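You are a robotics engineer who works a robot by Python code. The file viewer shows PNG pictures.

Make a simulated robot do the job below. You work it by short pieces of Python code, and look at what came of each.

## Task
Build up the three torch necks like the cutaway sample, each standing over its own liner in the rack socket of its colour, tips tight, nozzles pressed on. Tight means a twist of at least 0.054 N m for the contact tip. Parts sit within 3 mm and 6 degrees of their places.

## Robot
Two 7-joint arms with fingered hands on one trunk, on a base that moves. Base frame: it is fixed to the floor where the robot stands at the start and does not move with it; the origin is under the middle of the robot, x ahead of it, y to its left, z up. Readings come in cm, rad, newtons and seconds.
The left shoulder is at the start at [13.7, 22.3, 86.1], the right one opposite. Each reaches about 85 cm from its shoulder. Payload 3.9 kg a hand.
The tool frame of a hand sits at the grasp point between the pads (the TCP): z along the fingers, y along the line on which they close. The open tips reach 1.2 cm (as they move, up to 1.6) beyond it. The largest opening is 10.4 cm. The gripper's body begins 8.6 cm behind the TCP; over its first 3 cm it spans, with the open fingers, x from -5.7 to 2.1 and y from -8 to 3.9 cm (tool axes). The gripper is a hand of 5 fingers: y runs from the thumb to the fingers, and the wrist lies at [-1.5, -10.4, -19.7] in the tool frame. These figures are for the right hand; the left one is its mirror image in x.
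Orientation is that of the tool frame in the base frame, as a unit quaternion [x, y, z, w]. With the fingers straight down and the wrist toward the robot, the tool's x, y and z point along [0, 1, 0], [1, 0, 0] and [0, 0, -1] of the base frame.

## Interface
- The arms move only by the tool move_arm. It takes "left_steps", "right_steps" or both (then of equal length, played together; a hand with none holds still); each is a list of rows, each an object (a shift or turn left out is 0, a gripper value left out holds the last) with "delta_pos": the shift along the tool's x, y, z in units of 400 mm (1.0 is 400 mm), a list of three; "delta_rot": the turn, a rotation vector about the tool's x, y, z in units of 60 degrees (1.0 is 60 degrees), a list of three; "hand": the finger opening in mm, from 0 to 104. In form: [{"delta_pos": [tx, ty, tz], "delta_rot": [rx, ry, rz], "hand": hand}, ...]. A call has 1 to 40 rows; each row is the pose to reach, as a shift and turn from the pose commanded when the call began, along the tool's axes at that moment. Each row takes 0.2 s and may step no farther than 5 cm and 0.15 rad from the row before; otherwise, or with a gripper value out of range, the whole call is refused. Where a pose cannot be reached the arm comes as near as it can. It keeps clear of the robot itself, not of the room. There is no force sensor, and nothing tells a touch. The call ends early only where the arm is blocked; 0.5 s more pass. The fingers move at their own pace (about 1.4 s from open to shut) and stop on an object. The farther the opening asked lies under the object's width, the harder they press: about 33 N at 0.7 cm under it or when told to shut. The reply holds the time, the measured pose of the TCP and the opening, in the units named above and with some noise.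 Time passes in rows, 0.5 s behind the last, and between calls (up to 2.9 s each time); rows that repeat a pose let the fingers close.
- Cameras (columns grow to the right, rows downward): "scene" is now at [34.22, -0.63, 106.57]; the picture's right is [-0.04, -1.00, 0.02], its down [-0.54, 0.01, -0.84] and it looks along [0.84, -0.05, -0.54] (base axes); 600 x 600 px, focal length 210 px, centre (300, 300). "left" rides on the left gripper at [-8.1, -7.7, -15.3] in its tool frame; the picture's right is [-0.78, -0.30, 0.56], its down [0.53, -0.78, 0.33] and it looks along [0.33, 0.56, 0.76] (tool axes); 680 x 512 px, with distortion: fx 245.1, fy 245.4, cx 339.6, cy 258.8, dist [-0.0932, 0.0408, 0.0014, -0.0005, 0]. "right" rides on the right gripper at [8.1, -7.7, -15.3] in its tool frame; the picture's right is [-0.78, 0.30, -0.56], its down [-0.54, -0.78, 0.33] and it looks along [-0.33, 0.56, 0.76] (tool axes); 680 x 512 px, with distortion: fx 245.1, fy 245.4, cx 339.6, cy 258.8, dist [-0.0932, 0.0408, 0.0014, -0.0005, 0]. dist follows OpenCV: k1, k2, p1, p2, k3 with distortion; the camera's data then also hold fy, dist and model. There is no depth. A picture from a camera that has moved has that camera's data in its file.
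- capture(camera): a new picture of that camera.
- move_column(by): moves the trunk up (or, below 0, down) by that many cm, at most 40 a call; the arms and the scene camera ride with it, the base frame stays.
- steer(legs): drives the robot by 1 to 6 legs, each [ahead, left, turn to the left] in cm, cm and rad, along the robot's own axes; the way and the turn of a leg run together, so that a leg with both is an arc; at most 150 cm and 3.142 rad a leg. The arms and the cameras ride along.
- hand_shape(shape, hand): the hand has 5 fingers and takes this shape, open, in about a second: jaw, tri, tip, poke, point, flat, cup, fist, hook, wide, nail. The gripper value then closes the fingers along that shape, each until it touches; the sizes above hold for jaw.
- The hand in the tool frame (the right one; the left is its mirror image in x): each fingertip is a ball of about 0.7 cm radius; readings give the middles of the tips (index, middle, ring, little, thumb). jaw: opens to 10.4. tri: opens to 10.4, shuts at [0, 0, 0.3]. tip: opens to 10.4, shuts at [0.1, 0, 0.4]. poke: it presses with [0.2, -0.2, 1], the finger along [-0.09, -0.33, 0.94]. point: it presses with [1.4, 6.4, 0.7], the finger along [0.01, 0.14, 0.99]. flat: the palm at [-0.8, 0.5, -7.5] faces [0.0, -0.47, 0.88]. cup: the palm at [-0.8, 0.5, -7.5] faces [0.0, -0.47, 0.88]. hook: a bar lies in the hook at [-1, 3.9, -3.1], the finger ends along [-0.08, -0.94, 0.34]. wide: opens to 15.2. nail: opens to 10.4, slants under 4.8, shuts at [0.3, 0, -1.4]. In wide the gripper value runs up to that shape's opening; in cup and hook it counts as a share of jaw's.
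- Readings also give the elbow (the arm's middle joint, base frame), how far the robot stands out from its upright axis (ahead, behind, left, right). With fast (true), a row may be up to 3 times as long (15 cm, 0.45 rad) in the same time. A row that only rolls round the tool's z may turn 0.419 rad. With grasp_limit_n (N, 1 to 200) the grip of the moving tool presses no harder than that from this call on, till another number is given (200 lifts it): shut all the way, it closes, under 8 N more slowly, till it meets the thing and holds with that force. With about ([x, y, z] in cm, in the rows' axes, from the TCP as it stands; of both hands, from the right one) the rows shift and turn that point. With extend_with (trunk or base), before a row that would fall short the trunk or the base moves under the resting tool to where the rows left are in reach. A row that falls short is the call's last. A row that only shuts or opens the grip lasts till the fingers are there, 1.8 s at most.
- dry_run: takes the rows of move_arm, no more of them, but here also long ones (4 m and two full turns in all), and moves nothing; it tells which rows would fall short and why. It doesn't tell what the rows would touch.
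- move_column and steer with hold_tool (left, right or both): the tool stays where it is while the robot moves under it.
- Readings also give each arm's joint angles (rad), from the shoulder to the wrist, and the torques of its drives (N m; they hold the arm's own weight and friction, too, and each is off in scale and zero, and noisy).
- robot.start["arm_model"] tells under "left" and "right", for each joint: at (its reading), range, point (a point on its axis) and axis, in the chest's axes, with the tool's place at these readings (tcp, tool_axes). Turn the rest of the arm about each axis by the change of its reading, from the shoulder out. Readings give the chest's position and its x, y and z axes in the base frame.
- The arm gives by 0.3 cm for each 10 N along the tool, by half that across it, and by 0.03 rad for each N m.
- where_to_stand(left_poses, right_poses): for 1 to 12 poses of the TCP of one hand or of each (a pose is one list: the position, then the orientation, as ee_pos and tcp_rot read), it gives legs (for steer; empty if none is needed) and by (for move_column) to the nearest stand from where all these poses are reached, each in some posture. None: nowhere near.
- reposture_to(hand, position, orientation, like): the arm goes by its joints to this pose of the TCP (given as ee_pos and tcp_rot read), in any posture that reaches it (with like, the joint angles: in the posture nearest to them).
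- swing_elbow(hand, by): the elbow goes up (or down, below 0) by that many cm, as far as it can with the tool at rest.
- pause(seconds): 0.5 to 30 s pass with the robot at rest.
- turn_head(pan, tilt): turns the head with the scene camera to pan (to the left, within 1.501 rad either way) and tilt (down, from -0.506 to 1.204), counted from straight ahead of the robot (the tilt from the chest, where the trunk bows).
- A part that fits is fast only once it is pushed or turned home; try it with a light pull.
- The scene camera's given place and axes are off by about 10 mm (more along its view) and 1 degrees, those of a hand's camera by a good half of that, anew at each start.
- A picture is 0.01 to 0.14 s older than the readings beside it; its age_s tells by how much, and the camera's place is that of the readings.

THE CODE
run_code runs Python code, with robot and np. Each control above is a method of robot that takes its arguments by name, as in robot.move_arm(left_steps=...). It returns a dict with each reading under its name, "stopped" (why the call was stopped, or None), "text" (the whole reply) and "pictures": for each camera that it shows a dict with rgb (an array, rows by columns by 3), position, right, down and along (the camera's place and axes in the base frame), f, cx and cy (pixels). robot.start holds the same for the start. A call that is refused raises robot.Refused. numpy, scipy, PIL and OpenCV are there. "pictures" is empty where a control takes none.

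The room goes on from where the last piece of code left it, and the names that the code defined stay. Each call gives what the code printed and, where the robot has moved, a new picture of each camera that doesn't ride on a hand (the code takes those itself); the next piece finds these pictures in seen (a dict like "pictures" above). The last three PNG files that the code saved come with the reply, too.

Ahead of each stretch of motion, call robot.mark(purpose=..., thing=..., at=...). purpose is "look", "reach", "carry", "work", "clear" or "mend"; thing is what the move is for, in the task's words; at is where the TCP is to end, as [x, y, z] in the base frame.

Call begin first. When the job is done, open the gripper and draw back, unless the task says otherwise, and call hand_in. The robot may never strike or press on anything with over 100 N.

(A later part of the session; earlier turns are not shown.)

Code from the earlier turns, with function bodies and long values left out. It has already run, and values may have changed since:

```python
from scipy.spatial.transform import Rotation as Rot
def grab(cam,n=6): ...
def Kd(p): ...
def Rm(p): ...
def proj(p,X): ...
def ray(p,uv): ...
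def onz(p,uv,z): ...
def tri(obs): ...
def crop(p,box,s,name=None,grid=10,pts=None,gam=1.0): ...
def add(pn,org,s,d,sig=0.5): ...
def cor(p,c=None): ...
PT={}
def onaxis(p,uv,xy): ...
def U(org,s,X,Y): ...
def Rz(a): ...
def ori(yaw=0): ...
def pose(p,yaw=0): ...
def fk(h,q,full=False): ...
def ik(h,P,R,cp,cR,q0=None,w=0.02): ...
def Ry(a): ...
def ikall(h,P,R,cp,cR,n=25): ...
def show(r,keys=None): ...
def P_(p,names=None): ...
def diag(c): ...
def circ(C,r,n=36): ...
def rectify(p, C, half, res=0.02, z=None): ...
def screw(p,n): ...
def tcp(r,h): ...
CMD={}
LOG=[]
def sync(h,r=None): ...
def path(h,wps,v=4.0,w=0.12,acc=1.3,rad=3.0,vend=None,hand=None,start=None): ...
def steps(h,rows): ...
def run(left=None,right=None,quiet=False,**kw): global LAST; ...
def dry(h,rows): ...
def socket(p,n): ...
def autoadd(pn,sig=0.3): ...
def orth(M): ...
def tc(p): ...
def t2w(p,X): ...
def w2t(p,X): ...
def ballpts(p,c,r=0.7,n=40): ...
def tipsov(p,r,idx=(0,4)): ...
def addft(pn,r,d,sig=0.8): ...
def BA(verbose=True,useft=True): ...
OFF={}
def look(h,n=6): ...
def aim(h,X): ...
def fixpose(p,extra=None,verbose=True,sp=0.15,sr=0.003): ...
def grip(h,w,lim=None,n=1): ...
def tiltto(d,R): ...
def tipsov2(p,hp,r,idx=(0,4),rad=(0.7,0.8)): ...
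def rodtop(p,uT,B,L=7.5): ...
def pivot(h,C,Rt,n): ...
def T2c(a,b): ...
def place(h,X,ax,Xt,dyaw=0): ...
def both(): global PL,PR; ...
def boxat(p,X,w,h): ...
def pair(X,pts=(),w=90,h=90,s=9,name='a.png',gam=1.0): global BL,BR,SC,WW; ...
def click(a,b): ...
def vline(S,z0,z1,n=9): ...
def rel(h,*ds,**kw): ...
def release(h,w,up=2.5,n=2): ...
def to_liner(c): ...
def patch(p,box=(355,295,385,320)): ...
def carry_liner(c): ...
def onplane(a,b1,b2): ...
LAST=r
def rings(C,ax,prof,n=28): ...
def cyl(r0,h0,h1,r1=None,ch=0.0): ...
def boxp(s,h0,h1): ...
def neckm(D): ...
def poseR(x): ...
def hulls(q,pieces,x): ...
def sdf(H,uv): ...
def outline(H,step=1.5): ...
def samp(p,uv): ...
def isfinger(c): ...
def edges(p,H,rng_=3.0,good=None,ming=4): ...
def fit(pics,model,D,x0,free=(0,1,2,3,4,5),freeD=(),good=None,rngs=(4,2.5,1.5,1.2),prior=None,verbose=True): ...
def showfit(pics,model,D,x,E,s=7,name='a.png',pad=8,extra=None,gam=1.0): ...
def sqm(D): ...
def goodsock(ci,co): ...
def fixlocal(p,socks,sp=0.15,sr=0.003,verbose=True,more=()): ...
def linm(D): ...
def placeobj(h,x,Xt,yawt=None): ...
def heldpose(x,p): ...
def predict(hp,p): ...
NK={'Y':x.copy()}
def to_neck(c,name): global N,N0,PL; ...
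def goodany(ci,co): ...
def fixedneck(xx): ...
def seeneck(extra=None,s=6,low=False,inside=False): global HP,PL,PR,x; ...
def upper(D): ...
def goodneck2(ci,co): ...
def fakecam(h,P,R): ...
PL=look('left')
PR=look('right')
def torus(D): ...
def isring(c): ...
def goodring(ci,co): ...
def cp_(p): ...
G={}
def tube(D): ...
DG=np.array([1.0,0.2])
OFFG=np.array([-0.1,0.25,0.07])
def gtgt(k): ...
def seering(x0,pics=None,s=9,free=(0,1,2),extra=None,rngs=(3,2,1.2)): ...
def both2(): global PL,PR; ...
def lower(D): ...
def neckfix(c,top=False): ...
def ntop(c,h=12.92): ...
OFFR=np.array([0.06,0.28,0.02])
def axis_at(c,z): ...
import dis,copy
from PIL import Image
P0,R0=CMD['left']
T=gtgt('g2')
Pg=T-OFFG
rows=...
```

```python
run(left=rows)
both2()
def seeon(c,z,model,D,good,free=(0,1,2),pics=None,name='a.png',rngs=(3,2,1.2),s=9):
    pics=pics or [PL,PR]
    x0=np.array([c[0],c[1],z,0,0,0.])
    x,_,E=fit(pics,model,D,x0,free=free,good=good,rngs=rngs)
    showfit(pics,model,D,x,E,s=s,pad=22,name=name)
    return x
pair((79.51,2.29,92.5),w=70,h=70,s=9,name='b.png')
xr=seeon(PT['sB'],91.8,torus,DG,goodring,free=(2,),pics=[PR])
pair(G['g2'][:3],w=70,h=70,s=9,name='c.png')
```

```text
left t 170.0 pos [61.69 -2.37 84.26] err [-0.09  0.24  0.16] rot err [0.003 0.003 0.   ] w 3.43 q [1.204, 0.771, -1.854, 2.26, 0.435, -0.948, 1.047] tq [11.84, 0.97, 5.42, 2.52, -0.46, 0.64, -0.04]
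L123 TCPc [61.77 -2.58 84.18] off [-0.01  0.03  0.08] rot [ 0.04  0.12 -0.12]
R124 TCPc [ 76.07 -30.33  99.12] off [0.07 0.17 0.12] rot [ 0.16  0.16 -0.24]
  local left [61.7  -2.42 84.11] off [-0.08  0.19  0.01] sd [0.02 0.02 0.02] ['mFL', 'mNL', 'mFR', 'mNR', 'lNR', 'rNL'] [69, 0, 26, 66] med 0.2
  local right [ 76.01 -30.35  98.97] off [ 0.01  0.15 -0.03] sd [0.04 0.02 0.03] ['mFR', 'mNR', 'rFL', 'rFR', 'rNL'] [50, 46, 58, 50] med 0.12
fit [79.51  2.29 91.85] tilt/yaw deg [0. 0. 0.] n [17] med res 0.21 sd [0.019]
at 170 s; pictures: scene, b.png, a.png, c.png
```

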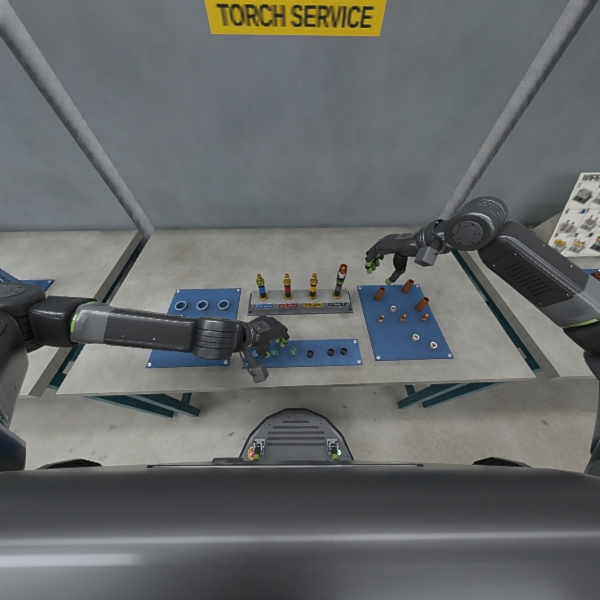

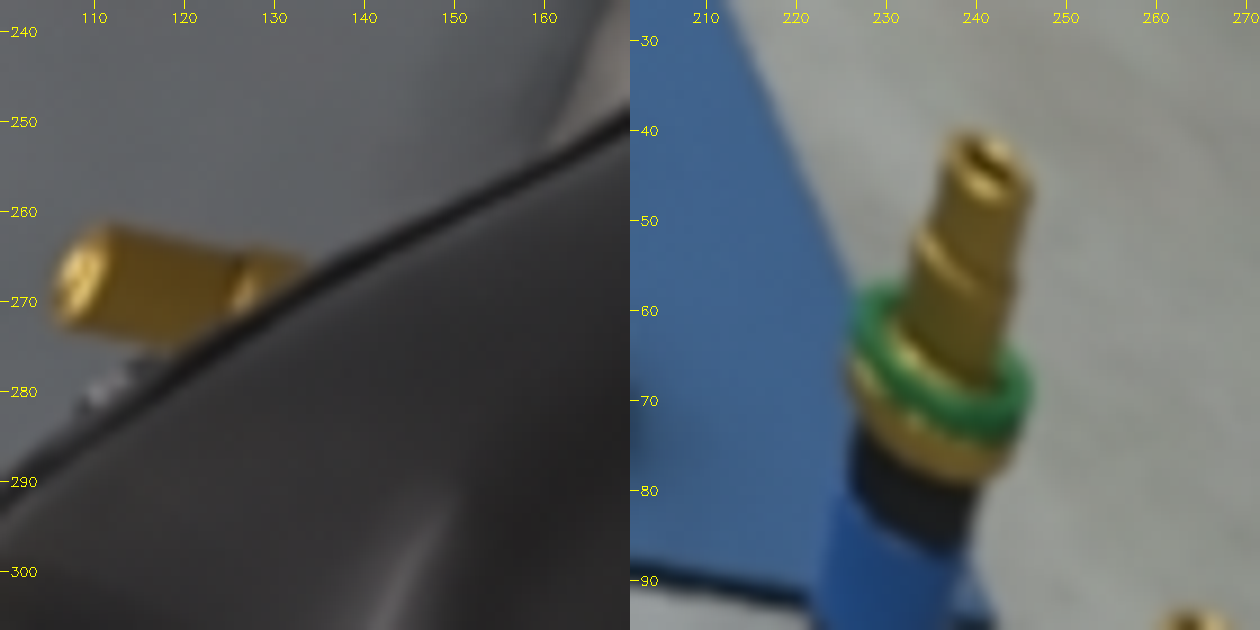

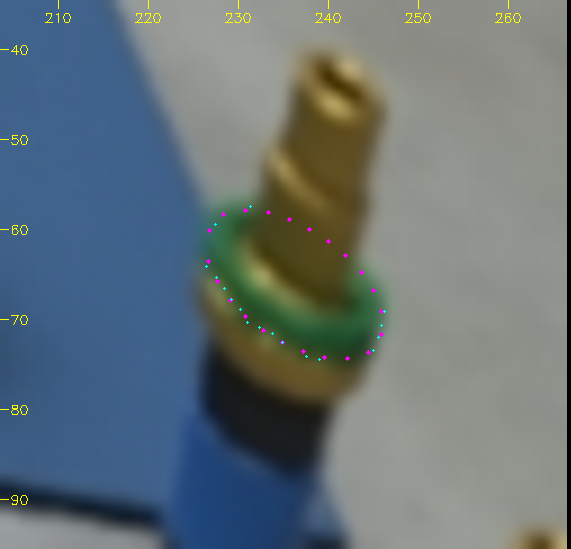

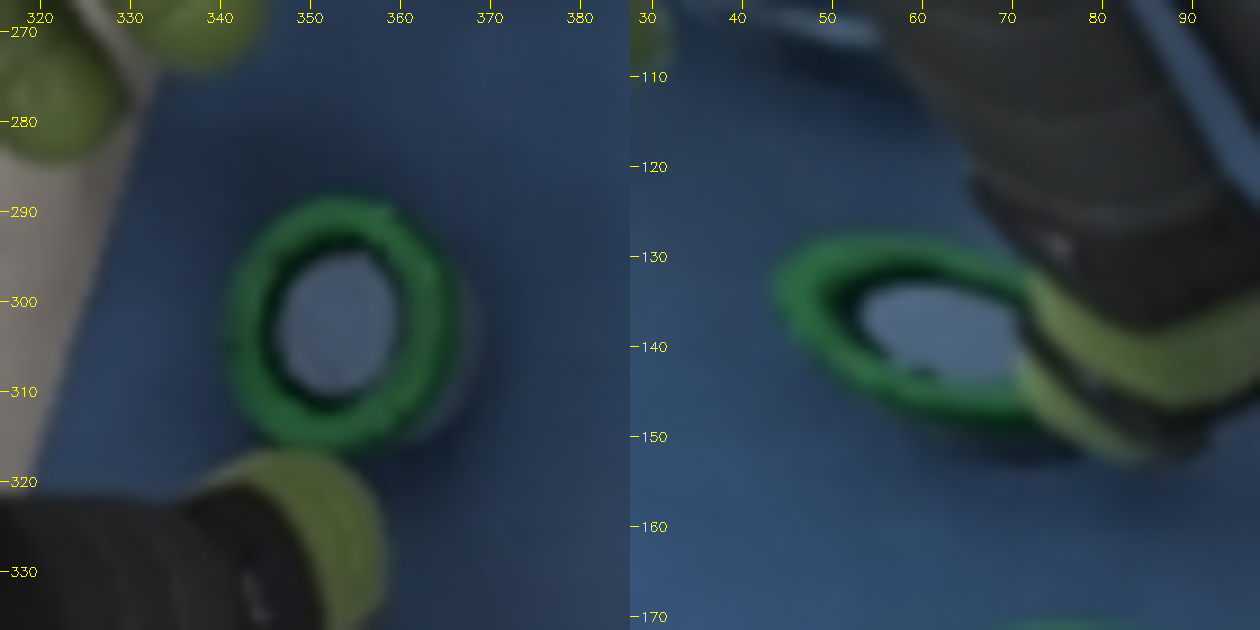

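```python
x=seering(G['g2'],free=(0,1,2))
print(G['g2'][:3],x[:3],OFF['left'])
```

```text
fit [61.63 -2.3  81.6 ] tilt/yaw deg [0. 0. 0.] n [23, 23] med res 0.19 sd [0.007 0.009 0.011] 
  ring in tool [ 0.04 -0.12  2.51]
[61.645 -2.326 81.712] [61.632 -2.3   81.597] [-0.077  0.193  0.006]
at 170 s; pictures: a.png
```

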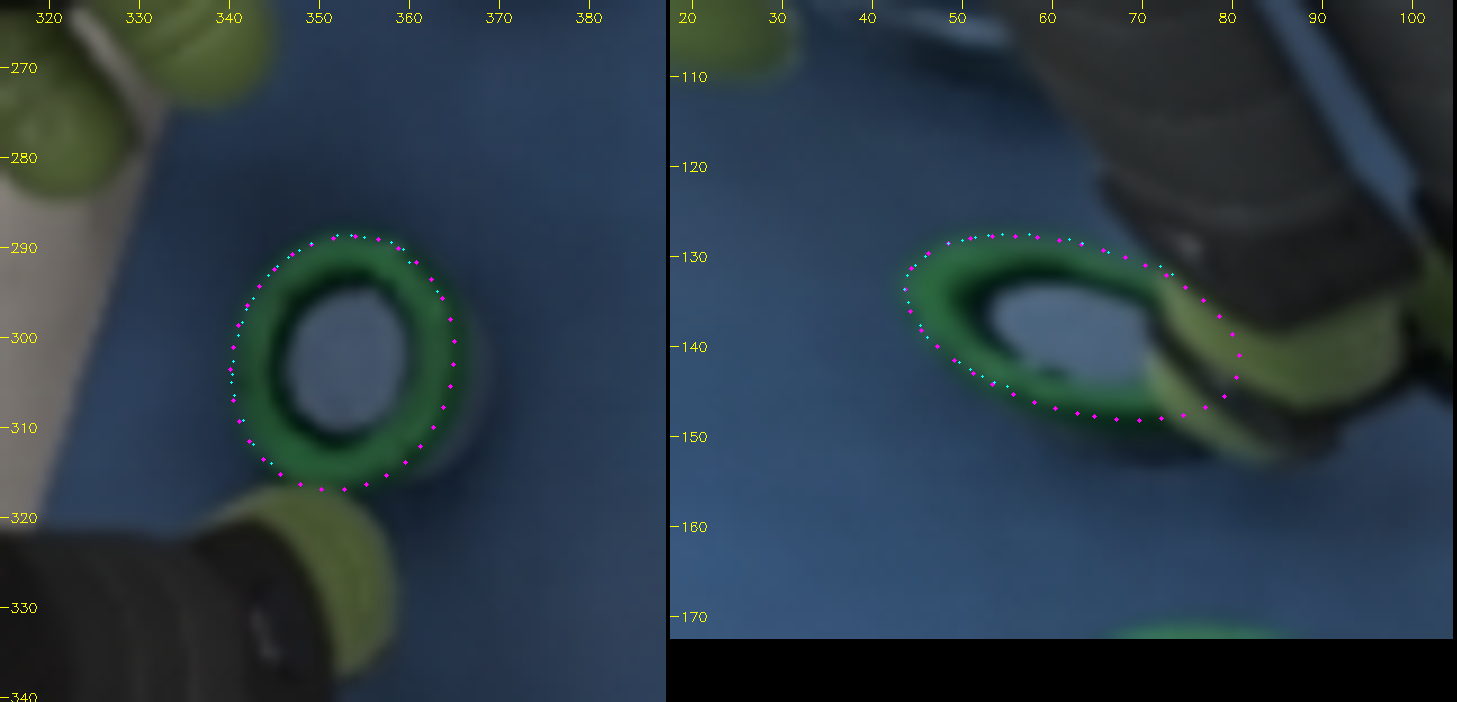

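```python
P0,R0=CMD['left']
Pg=P0+R0@np.array([0.04,-0.05,2.13])
run(left=path('left',[(Pg,R0)],v=1.2,acc=0.6,hand=35))
grip('left',18,5)
both2()
x=seering(np.r_[61.63,-2.3,81.6,0,0,0],free=(0,1,2))
```

```text
left t 171.4 pos [61.73 -2.3  81.98] err [-0.04  0.25  0.01] rot err [0.003 0.003 0.   ] w 3.43 q [1.15, 0.763, -1.861, 2.211, 0.38, -0.916, 1.049] tq [12.74, 1.23, 5.59, 3.42, -0.38, 0.45, -0.02]
left t 172.5 pos [61.73 -2.29 82.  ] err [-0.04  0.26  0.03] rot err [0.003 0.003 0.   ] w 1.98 q [1.152, 0.763, -1.861, 2.211, 0.38, -0.916, 1.049] tq [12.21, 0.97, 5.78, 3.24, -0.49, 0.58, -0.05]
  tips [-0.97, 1.59, 0.4] [0.92, 1.63, 0.27] [-0.01, -1.77, 0.23]
L125 TCPc [61.69 -2.5  82.01] off [-0.09  0.05  0.04] rot [ 0.1   0.13 -0.08]
R126 TCPc [ 76.05 -30.32  99.12] off [0.05 0.18 0.12] rot [ 0.17  0.17 -0.23]
  local left [61.72 -2.35 81.93] off [-0.05  0.19 -0.04] sd [0.02 0.01 0.02] ['mFL', 'mNL', 'mFR', 'mNR', 'lNR', 'rNL'] [81, 3, 60, 82] med 0.22
  local right [ 76.02 -30.33  98.97] off [ 0.02  0.17 -0.03] sd [0.04 0.02 0.03] ['mFR', 'mNR', 'rFL', 'rFR', 'rNL'] [55, 46, 56, 49] med 0.15
fit [61.68 -2.39 81.54] tilt/yaw deg [0. 0. 0.] n [17, 8] med res 0.23 sd [0.013 0.013 0.031] 
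  ring in tool [-0.05  0.    0.4 ]
at 173 s; pictures: scene, a.png
```

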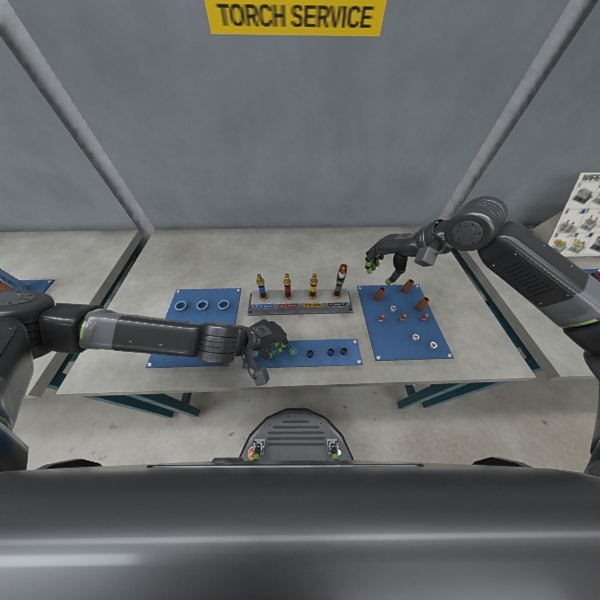

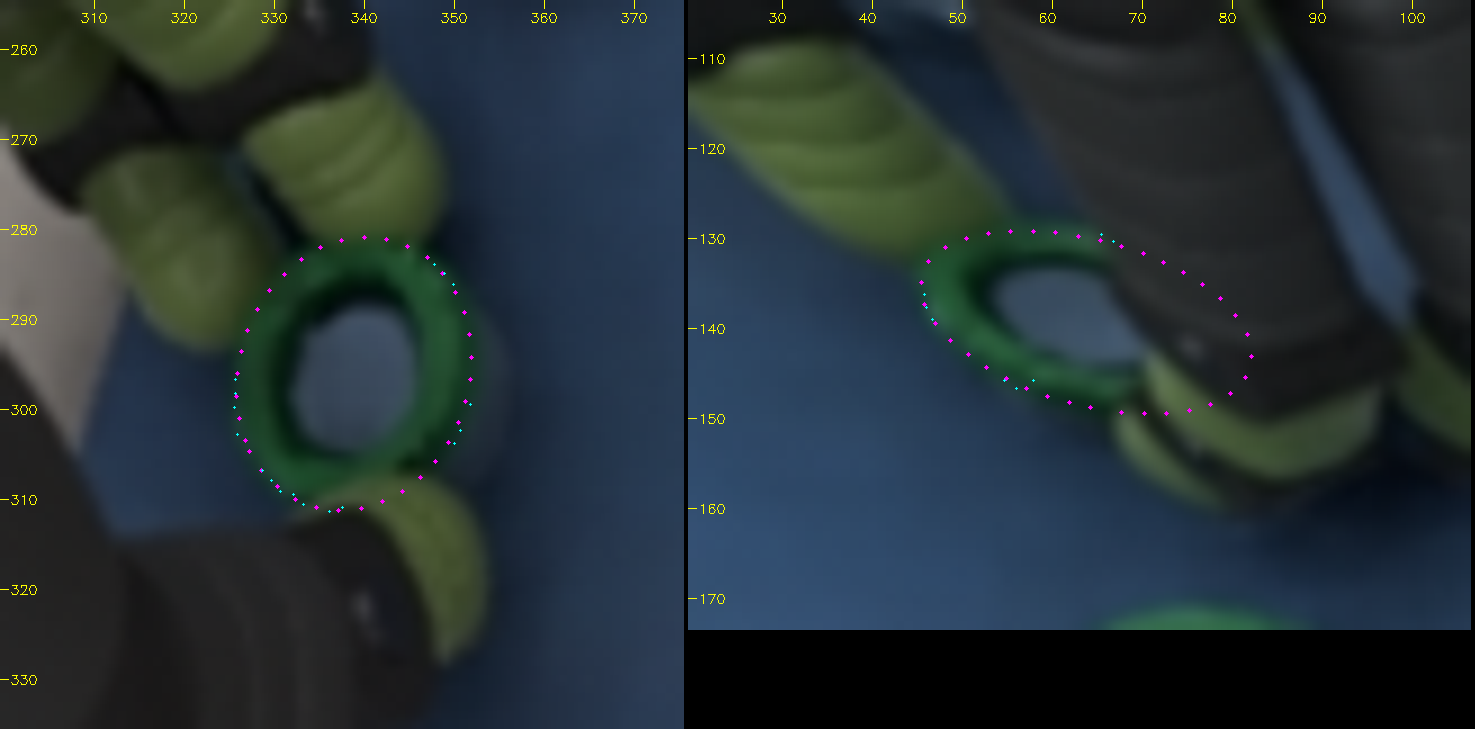

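```python
RG=np.array([[ 0.705,  0.707, -0.062],[ 0.705, -0.707, -0.057],[-0.084, -0.003, -0.996]])
RG=Rot.from_matrix(RG).as_matrix()
Rh=Rot.from_matrix(ori(-45))*Rot.from_rotvec(0.6*(Rot.from_matrix(ori(-45)).inv()*Rot.from_matrix(RG)).as_rotvec()); Rh=Rh.as_matrix()
def carryring(c):
    P0,R0=CMD['left']
    S=PT['s'+c]
    robot.mark(purpose='carry',thing='green seal ring',at=[float(S[0]),float(S[1]),92.1])
    Pt=np.array([S[0],S[1],95.9])-Rh@np.array([0.03,0,0.45])-OFFR
    rows=path('left',[(P0+(0,0,3),R0),(P0+(2,0,10),R0),(Pt+(-6,0,2.0),Rh),(Pt+(0,0,1.5),Rh),(Pt,Rh)],v=3.0,acc=0.8,rad=2.0,hand=18)
    print(np.array([r[0] for r in rows]).round(1))
    run(left=rows)
carryring('R')
both2()
P,R=tc(PL)
x=seering(np.r_[P+R@np.array([0.03,0,0.45]),0,0,0],free=(0,1,2,3,4))
print(PT['sR'],NK['R'])
```

```text
[[61.8 -2.5 82.5]
 [61.8 -2.5 83.7]
 [62.  -2.5 85.7]
 [62.7 -2.5 88.3]
 [63.6 -2.6 91. ]
 [65.3 -3.1 93. ]
 [67.6 -3.9 94.4]
 [70.  -4.7 95.9]
 [72.3 -5.5 97.4]
 [74.8 -6.  98.2]
 [77.5 -6.  98. ]
 [79.2 -6.  97.6]
 [79.7 -6.  96.8]
 [79.7 -6.  96.3]]
left t 176.6 pos [79.87 -5.81 96.47] err [0.12 0.17 0.14] rot err [-0.001 -0.004 -0.003] w 1.94 q [1.557, 0.572, -1.7, 1.726, 1.272, -0.822, 0.497] tq [17.86, -0.54, 7.86, -0.01, -0.1, 0.84, -0.06]
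L127 TCPc [79.81 -6.01 96.27] off [ 0.07 -0.03 -0.06] rot [-0.1  -0.1  -0.08]
R128 TCPc [ 76.1  -30.32  99.1 ] off [0.1  0.18 0.1 ] rot [ 0.18  0.19 -0.24]
  local left [79.84 -5.76 96.3 ] off [ 0.09  0.22 -0.03] sd [0.02 0.02 0.02] ['mFR', 'lFR', 'rNL'] [58, 49, 34, 41] med 0.16
  local right [ 76.03 -30.33  98.96] off [ 0.03  0.17 -0.04] sd [0.03 0.02 0.03] ['mFL', 'mFR', 'mNR', 'rFL', 'rFR', 'rNL'] [50, 41, 52, 46] med 0.11
fit [79.76 -5.76 95.86] tilt/yaw deg [ 4.76 -2.11  0.  ] n [29, 26] med res 0.11 sd [0.01  0.008 0.013 0.014 0.013] 
  ring in tool [-0.03 -0.05  0.44]
[79.812 -5.696 83.962] [79.762 -5.694 81.84  -0.     0.003  0.037]
at 177 s; pictures: scene, a.png
```

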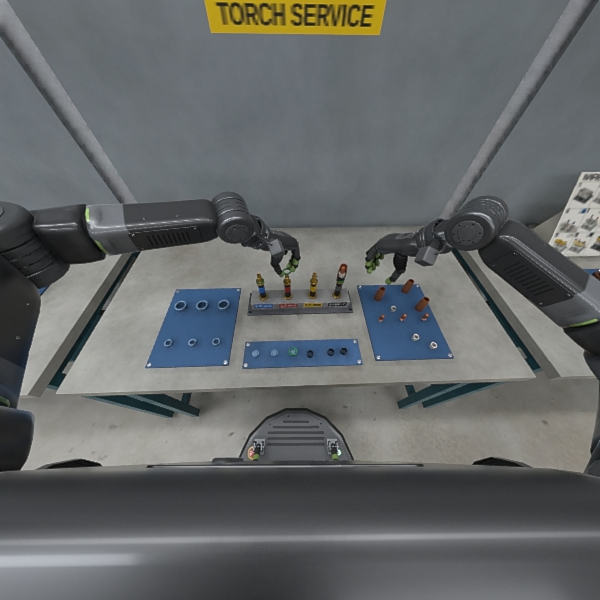

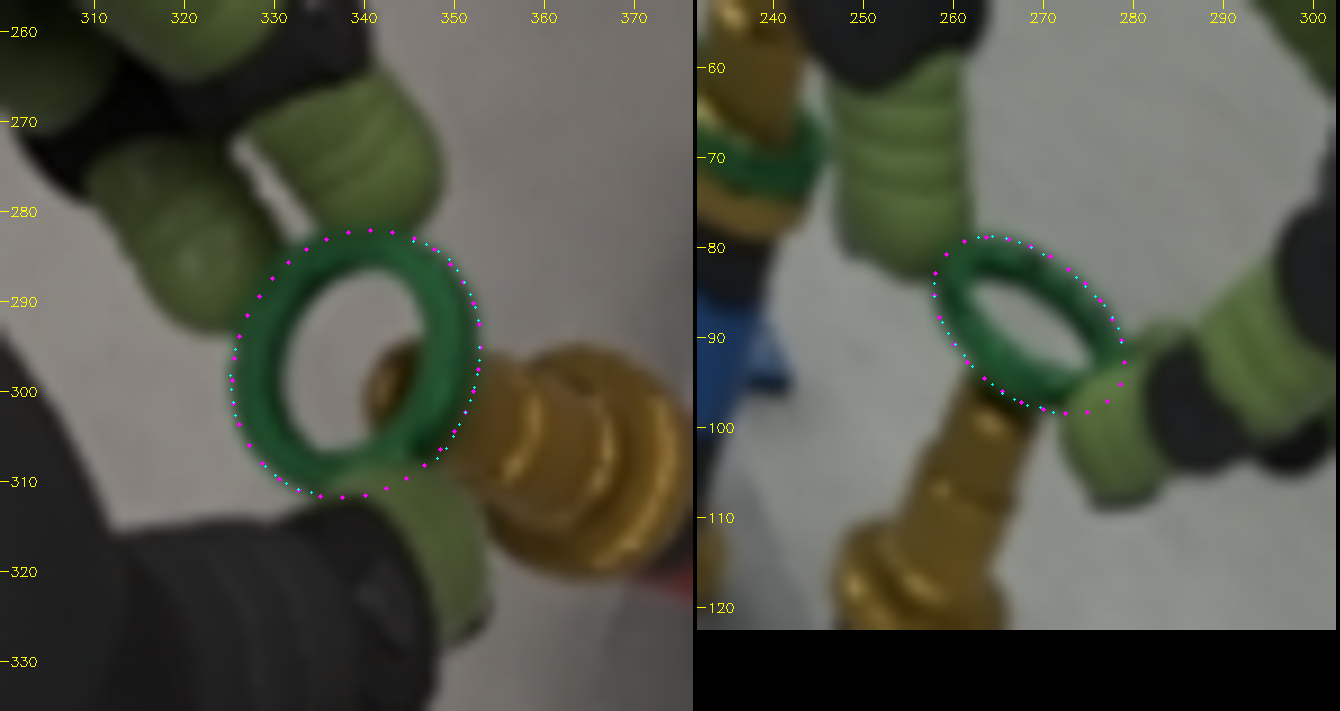

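```python
def down(h,x,c,zs,v=1.0,hand=None,dxy=(0,0)):
    wps=[]
    for z in zs:
        A=np.array(axis_at(c,z),float); A[:2]+=dxy
        wps.append(placeobj(h,x,A,np.degrees(x[5])))
    return path(h,wps,v=v,w=0.06,acc=0.5,rad=0.4,hand=hand)
print(axis_at('R',93))
rows=down('left',x,'R',[95.2,92.45],hand=18,dxy=(0,-0.03))
print(np.array([r[0] for r in rows]).round(2))
run(left=rows)
both2()
P,R=tc(PL)
x=seering(np.r_[P+R@np.array([-0.03,-0.05,0.44]),0,0,0],free=(0,1,2))
```

```text
[79.799 -5.693 93.   ]
[[79.76 -5.97 96.18]
 [79.79 -5.93 95.83]
 [79.81 -5.91 95.05]
 [79.8  -5.91 94.07]
 [79.8  -5.91 93.26]
 [79.8  -5.91 92.92]]
left t 178.3 pos [79.76 -5.62 93.07] err [-0.04  0.29  0.15] rot err [-0.001  0.003 -0.003] w 1.87 q [1.475, 0.597, -1.71, 1.677, 1.323, -0.702, 0.426] tq [17.9, -0.88, 7.77, 0.69, -0.05, 0.89, 0.02]
L129 TCPc [79.79 -5.8  92.97] off [-0.    0.11  0.05] rot [-0.07  0.24 -0.08]
R130 TCPc [ 76.1  -30.31  99.1 ] off [0.1  0.19 0.1 ] rot [ 0.18  0.18 -0.23]
  local left [79.85 -5.59 92.92] off [0.06 0.32 0.01] sd [0.01 0.01 0.02] ['mFR', 'lFR', 'rNL'] [62, 45, 40, 56] med 0.16
  local right [ 76.04 -30.32  98.97] off [ 0.04  0.18 -0.03] sd [0.03 0.02 0.03] ['mFL', 'mFR', 'mNR', 'rFL', 'rFR', 'rNL'] [52, 39, 49, 44] med 0.13
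fit [79.83 -5.67 92.43] tilt/yaw deg [0. 0. 0.] n [21, 12] med res 0.1 sd [0.015 0.01  0.022] 
  ring in tool [-0.01  0.03  0.5 ]
at 178 s; pictures: scene, a.png
```

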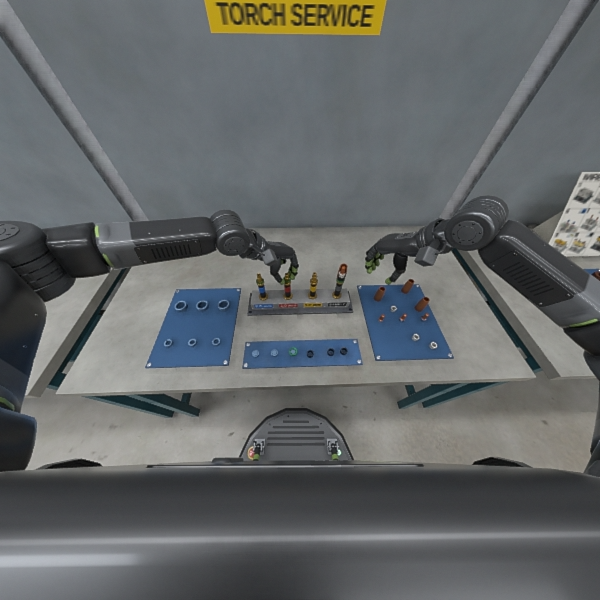

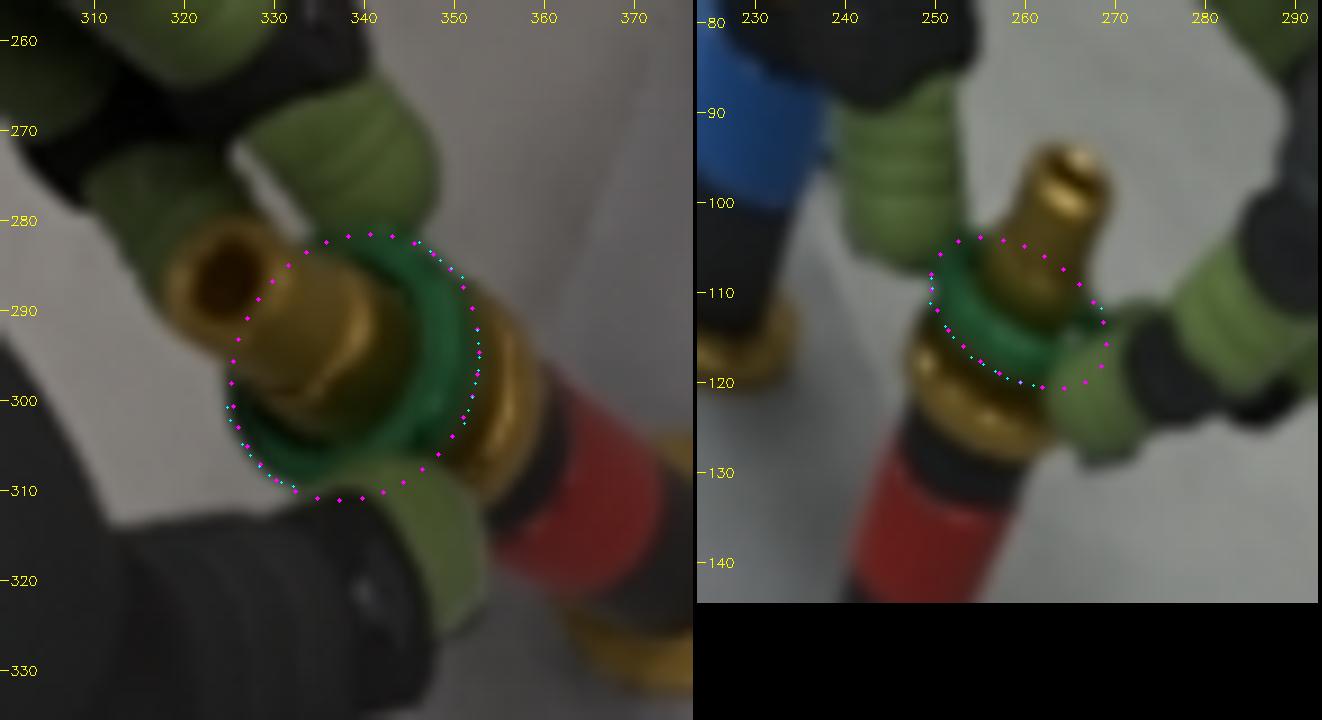

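```python
run(left=rel('left',(-0.02,-0.02,-0.85),v=0.4,hand=18))
both2()
P,R=tc(PL)
x=seering(np.r_[PT['sR'][:2],91.85,0,0,0],free=(0,1,2))
```

```text
left t 179.4 pos [79.69 -5.65 92.34] err [-0.09  0.28  0.27] rot err [-0.002  0.004 -0.003] w 1.72 q [1.459, 0.595, -1.714, 1.672, 1.309, -0.689, 0.426] tq [16.75, -0.75, 6.67, 0.02, 0.01, 0.52, -0.15]
L131 TCPc [79.81 -5.69 92.31] off [0.03 0.24 0.24] rot [-0.1   0.15 -0.13]
R132 TCPc [ 76.08 -30.32  99.1 ] off [0.08 0.18 0.1 ] rot [ 0.18  0.17 -0.24]
  local left [79.77 -5.56 92.19] off [-0.01  0.37  0.12] sd [0.01 0.01 0.02] ['mFR', 'lFR', 'rNL'] [60, 58, 36, 55] med 0.16
  local right [ 75.99 -30.34  98.96] off [-0.01  0.16 -0.04] sd [0.03 0.02 0.03] ['mFL', 'mFR', 'mNR', 'rFL', 'rFR', 'rNL'] [53, 39, 48, 46] med 0.13
fit [79.71 -5.66 91.89] tilt/yaw deg [0. 0. 0.] n [24, 5] med res 0.16 sd [0.023 0.01  0.037] 
  ring in tool [-0.06  0.02  0.32]
at 179 s; pictures: scene, a.png
```

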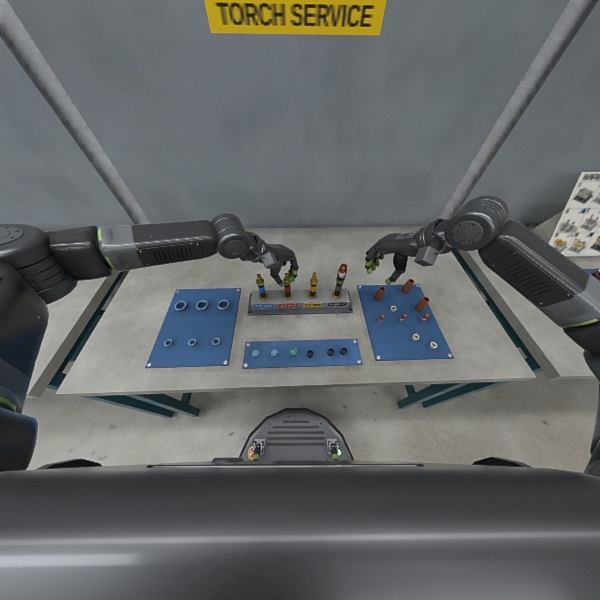

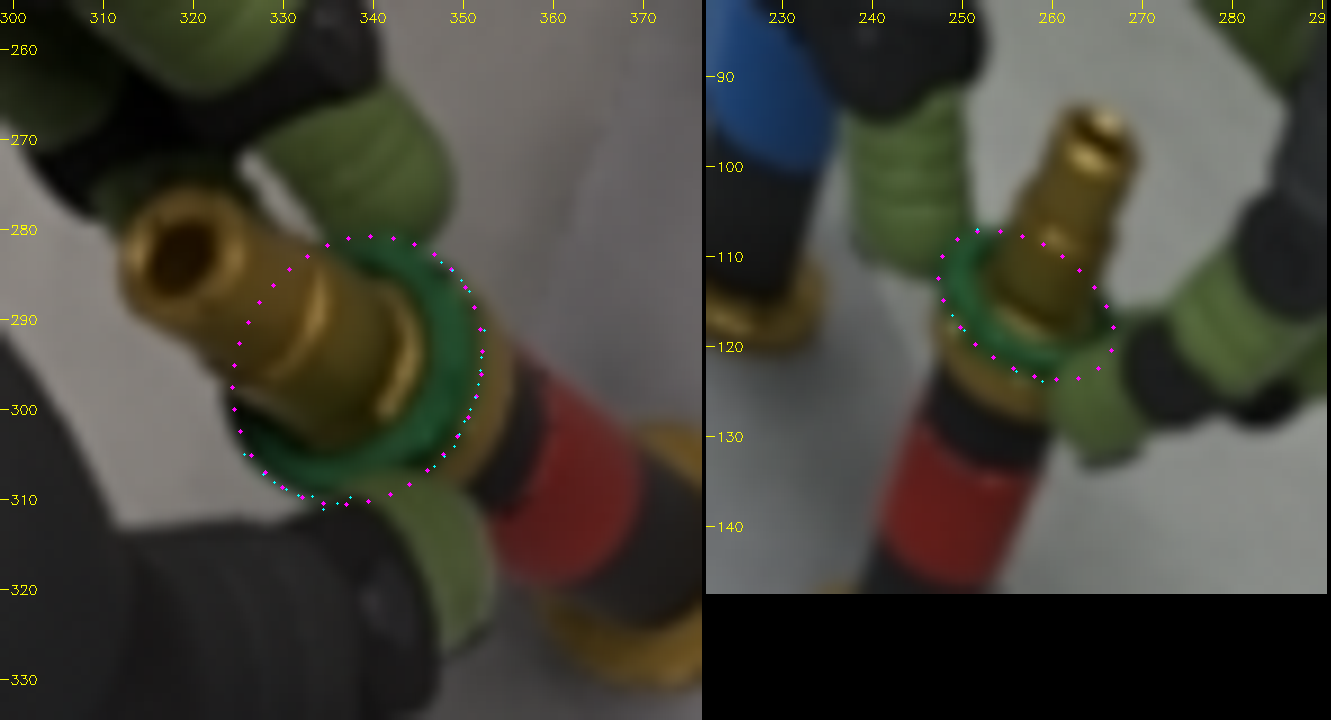

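```python
def leave_to(h,Pg,Rg,hand,via,thing,at,up=6.0,hover=2.2):
    P0,R0=CMD[h]
    robot.mark(purpose='reach',thing=thing,at=[float(v) for v in at])
    rows=path(h,[(P0+(0,0,3.0),R0),(P0+(0,0,up),Rg),(np.array(via),Rg),(Pg+(0,0,6),Rg),(Pg+(0,0,hover),Rg)],v=3.5,rad=2.0,hand=hand)
    print(np.array([r[0] for r in rows]).round(1).tolist())
    return rows
robot.mark(purpose='clear',thing='green seal ring on the red neck',at=[79.8,-5.7,98.0])
grip('left',35)
T=gtgt('g3'); Pg=T-np.array([-0.06,0.2,0.0])
run(left=leave_to('left',Pg,ori(-45),35,(68,-7,96),'green seal ring',T))
both2()
xr=seeon(PT['sR'],91.8,torus,DG,goodring,free=(2,),pics=[PR],name='b.png')
x=seering(G['g3'],free=(0,1,2))
```

```text
left t 181.1 pos [79.63 -5.55 92.2 ] err [-0.15  0.38  0.13] rot err [-0.001  0.003 -0.003] w 3.57 q [1.457, 0.593, -1.714, 1.672, 1.306, -0.689, 0.428] tq [17.84, -0.83, 7.68, 0.56, -0.02, 0.91, -0.05]
  tips [-0.82, 2.47, 0.38] [0.95, 2.53, 0.43] [-0.01, -2.54, 0.32]
[[79.8, -5.9, 92.9], [79.8, -5.9, 95.0], [79.7, -5.9, 97.4], [77.2, -6.2, 97.6], [73.9, -6.5, 97.0], [70.5, -6.8, 96.4], [67.5, -7.1, 95.3], [65.4, -7.4, 92.6], [63.4, -7.7, 89.9], [62.0, -7.9, 87.1], [61.9, -8.0, 85.0], [61.9, -8.0, 84.2]]
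left t 183.9 pos [61.93 -7.71 84.27] err [-0.02  0.24  0.1 ] rot err [ 0.001  0.003 -0.001] w 3.55 q [1.244, 0.578, -1.88, 2.197, 0.438, -1.028, 1.162] tq [13.12, -0.09, 5.77, 2.48, -0.52, 0.55, -0.09]
L133 TCPc [61.89 -7.69 84.09] off [-0.05  0.26 -0.08] rot [ 0.08  0.18 -0.11]
R134 TCPc [ 76.09 -30.32  99.1 ] off [0.09 0.18 0.1 ] rot [ 0.19  0.18 -0.23]
  local left [61.85 -7.68 84.13] off [-0.1   0.27 -0.04] sd [0.02 0.02 0.02] ['mFL', 'mNL', 'mFR', 'mNR', 'rNL'] [65, 0, 4, 50] med 0.23
  local right [ 76.04 -30.34  98.96] off [ 0.04  0.16 -0.04] sd [0.04 0.02 0.03] ['mFR', 'mNR', 'rFL', 'rFR', 'rNL'] [51, 45, 47, 54] med 0.13
fit [79.81 -5.7  91.81] tilt/yaw deg [0. 0. 0.] n [15] med res 0.22 sd [0.019] 
fit [61.84 -7.7  81.58] tilt/yaw deg [0. 0. 0.] n [29, 18] med res 0.15 sd [0.008 0.008 0.013] 
  ring in tool [-0.01  0.01  2.54]
at 184 s; pictures: scene, b.png, a.png
```

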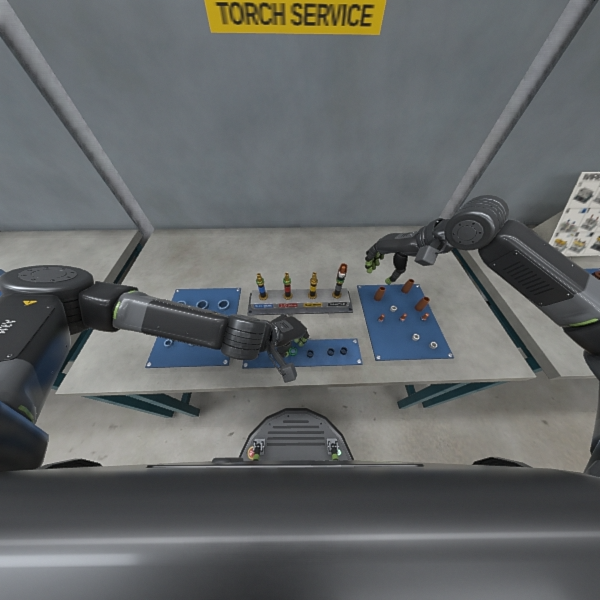

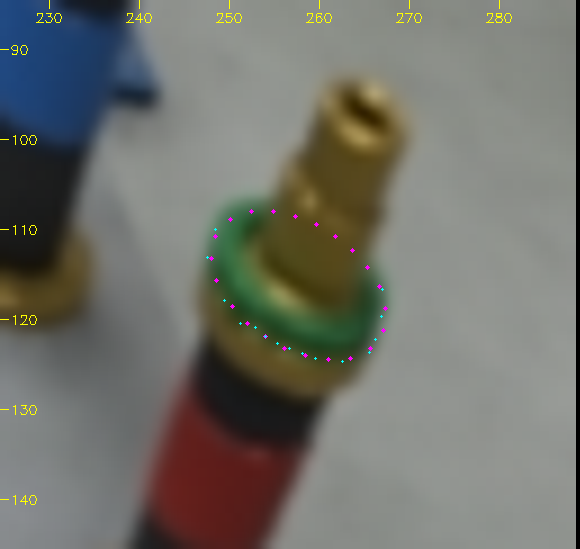

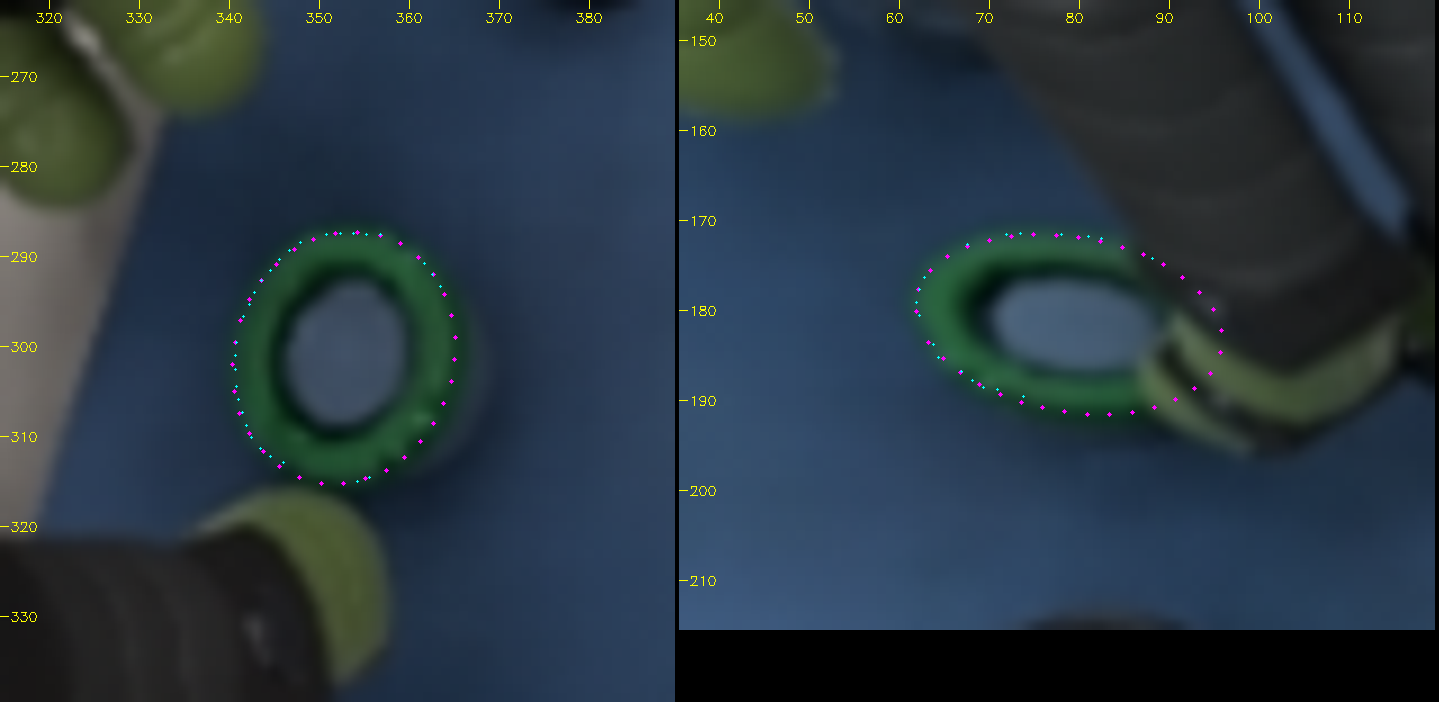

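```python
P0,R0=CMD['left']
Pg=P0+R0@np.array([0.0,0.04,2.15])
run(left=path('left',[(Pg,R0)],v=1.2,acc=0.6,hand=35))
grip('left',18,5)
print(LAST['left_width'])
if 1.7<LAST['left_width']<2.3:
    Rh=RG
    carryring('Y')
    both2()
    P,R=tc(PL)
    x=seering(np.r_[P+R@np.array([0.0,0,0.45]),0,0,0],free=(0,1,2,3,4))
    print(PT['sY'],NK['Y'])
```

```text
left t 185.2 pos [61.93 -7.73 82.18] err [-0.05  0.25  0.16] rot err [ 0.001  0.003 -0.001] w 3.55 q [1.197, 0.569, -1.89, 2.152, 0.389, -1.0, 1.161] tq [13.79, 0.06, 5.91, 2.86, -0.41, 0.46, -0.05]
left t 187.4 pos [61.93 -7.72 82.19] err [-0.05  0.26  0.17] rot err [ 0.001  0.003 -0.001] w 2.09 q [1.197, 0.569, -1.888, 2.15, 0.391, -1.002, 1.159] tq [14.38, -1.26, 6.71, 2.61, -0.74, 0.63, 0.0]
  tips [-0.85, 1.67, 0.22] [0.89, 1.51, 0.27] [-0.03, -1.72, 0.34]
2.09
[[ 62.   -8.   82.6]
 [ 62.   -8.   83.9]
 [ 62.3  -8.   85.9]
 [ 63.   -8.   88.6]
 [ 63.9  -8.1  91.4]
 [ 65.8  -9.   93.1]
 [ 68.  -10.4  94.5]
 [ 70.2 -11.7  95.9]
 [ 72.5 -13.   97.3]
 [ 74.9 -13.9  98.2]
 [ 77.7 -14.   98. ]
 [ 79.5 -14.   97.6]
 [ 80.  -14.   96.8]
 [ 80.1 -14.   96.3]]
left t 191.3 pos [ 80.09 -13.83  96.5 ] err [0.   0.13 0.17] rot err [ 0.003  0.    -0.005] w 1.91 q [1.545, 0.356, -1.677, 1.587, 1.262, -0.848, 0.585] tq [18.11, -0.39, 7.46, 0.1, -0.2, 0.79, -0.01]
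L135 TCPc [ 80.05 -13.99  96.43] off [-0.03 -0.03  0.1 ] rot [ 0.11 -0.02 -0.12]
R136 TCPc [ 76.1  -30.33  99.09] off [0.1  0.17 0.09] rot [ 0.19  0.19 -0.24]
  local left [ 80.13 -13.7   96.33] off [0.04 0.26 0.  ] sd [0.02 0.02 0.02] ['mFR', 'mNR', 'rFL', 'rNL'] [59, 71, 41, 27] med 0.17
  local right [ 76.02 -30.36  98.94] off [ 0.02  0.14 -0.06] sd [0.03 0.02 0.03] ['mFL', 'mFR', 'mNR', 'rFL', 'rFR', 'rNL'] [43, 42, 49, 47] med 0.14
numpy/_core/fromnumeric.py:3860: RuntimeWarning: Mean of empty slice.
  return _methods._mean(a, axis=axis, dtype=dtype,
numpy/_core/_methods.py:144: RuntimeWarning: invalid value encountered in scalar divide
  ret = ret.dtype.type(ret / rcount)
fit [ 80.1  -13.73  95.88] tilt/yaw deg [0. 0. 0.] n [0, 0] med res nan sd [0. 0. 0. 0. 0.] 
  ring in tool [-0.   -0.    0.45]
[ 80.139 -13.684  83.958] [ 80.087 -13.687  81.824   0.002   0.003   0.037]
at 191 s; pictures: scene, a.png
```

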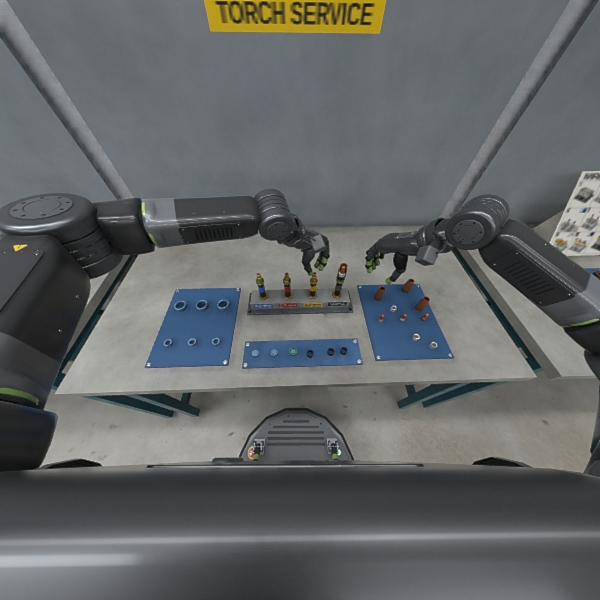

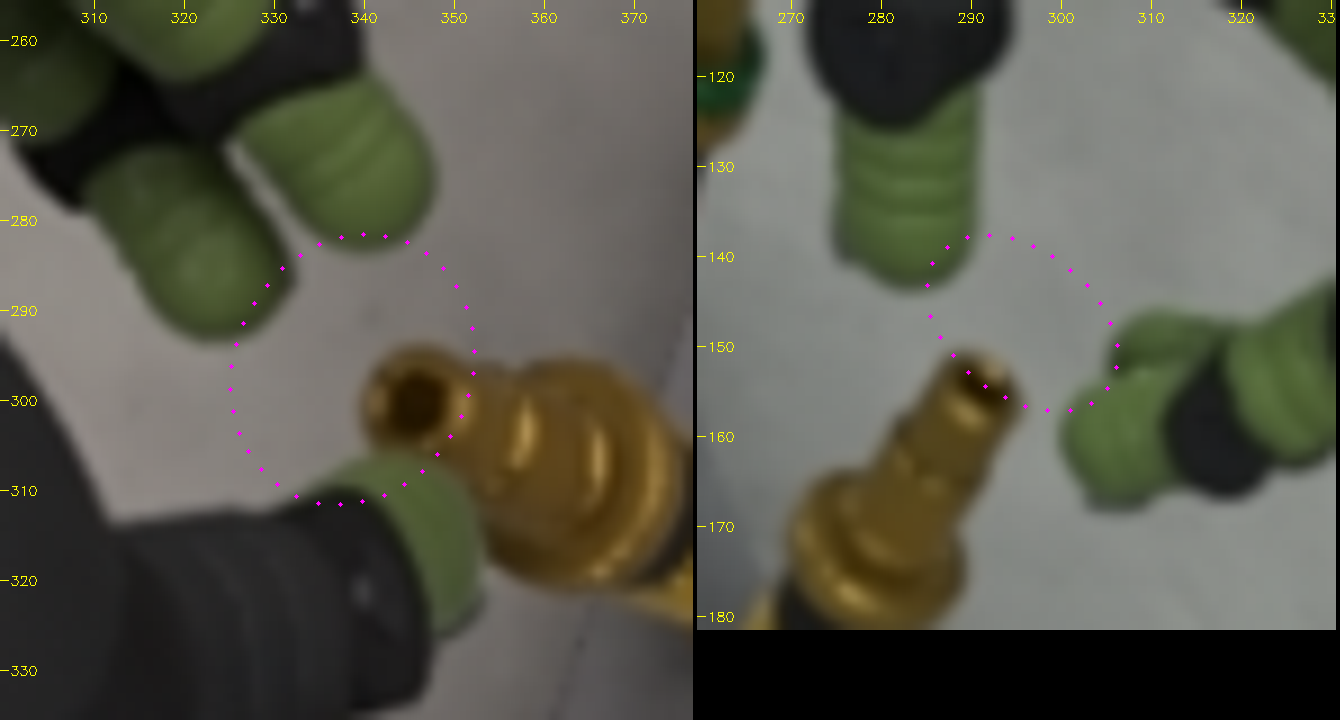

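```python
pair(G['g3'][:3],w=70,h=70,s=9,name='b.png')
x=seering(G['g3'],free=(0,1,2))
print(LOG[-6:] if False else '')
```

```text
fit [61.89 -7.75 81.57] tilt/yaw deg [0. 0. 0.] n [62, 31] med res 0.23 sd [0.007 0.008 0.021] 
  ring in tool [ -7.54 -17.03  15.47]
at 191 s; pictures: b.png, a.png
```

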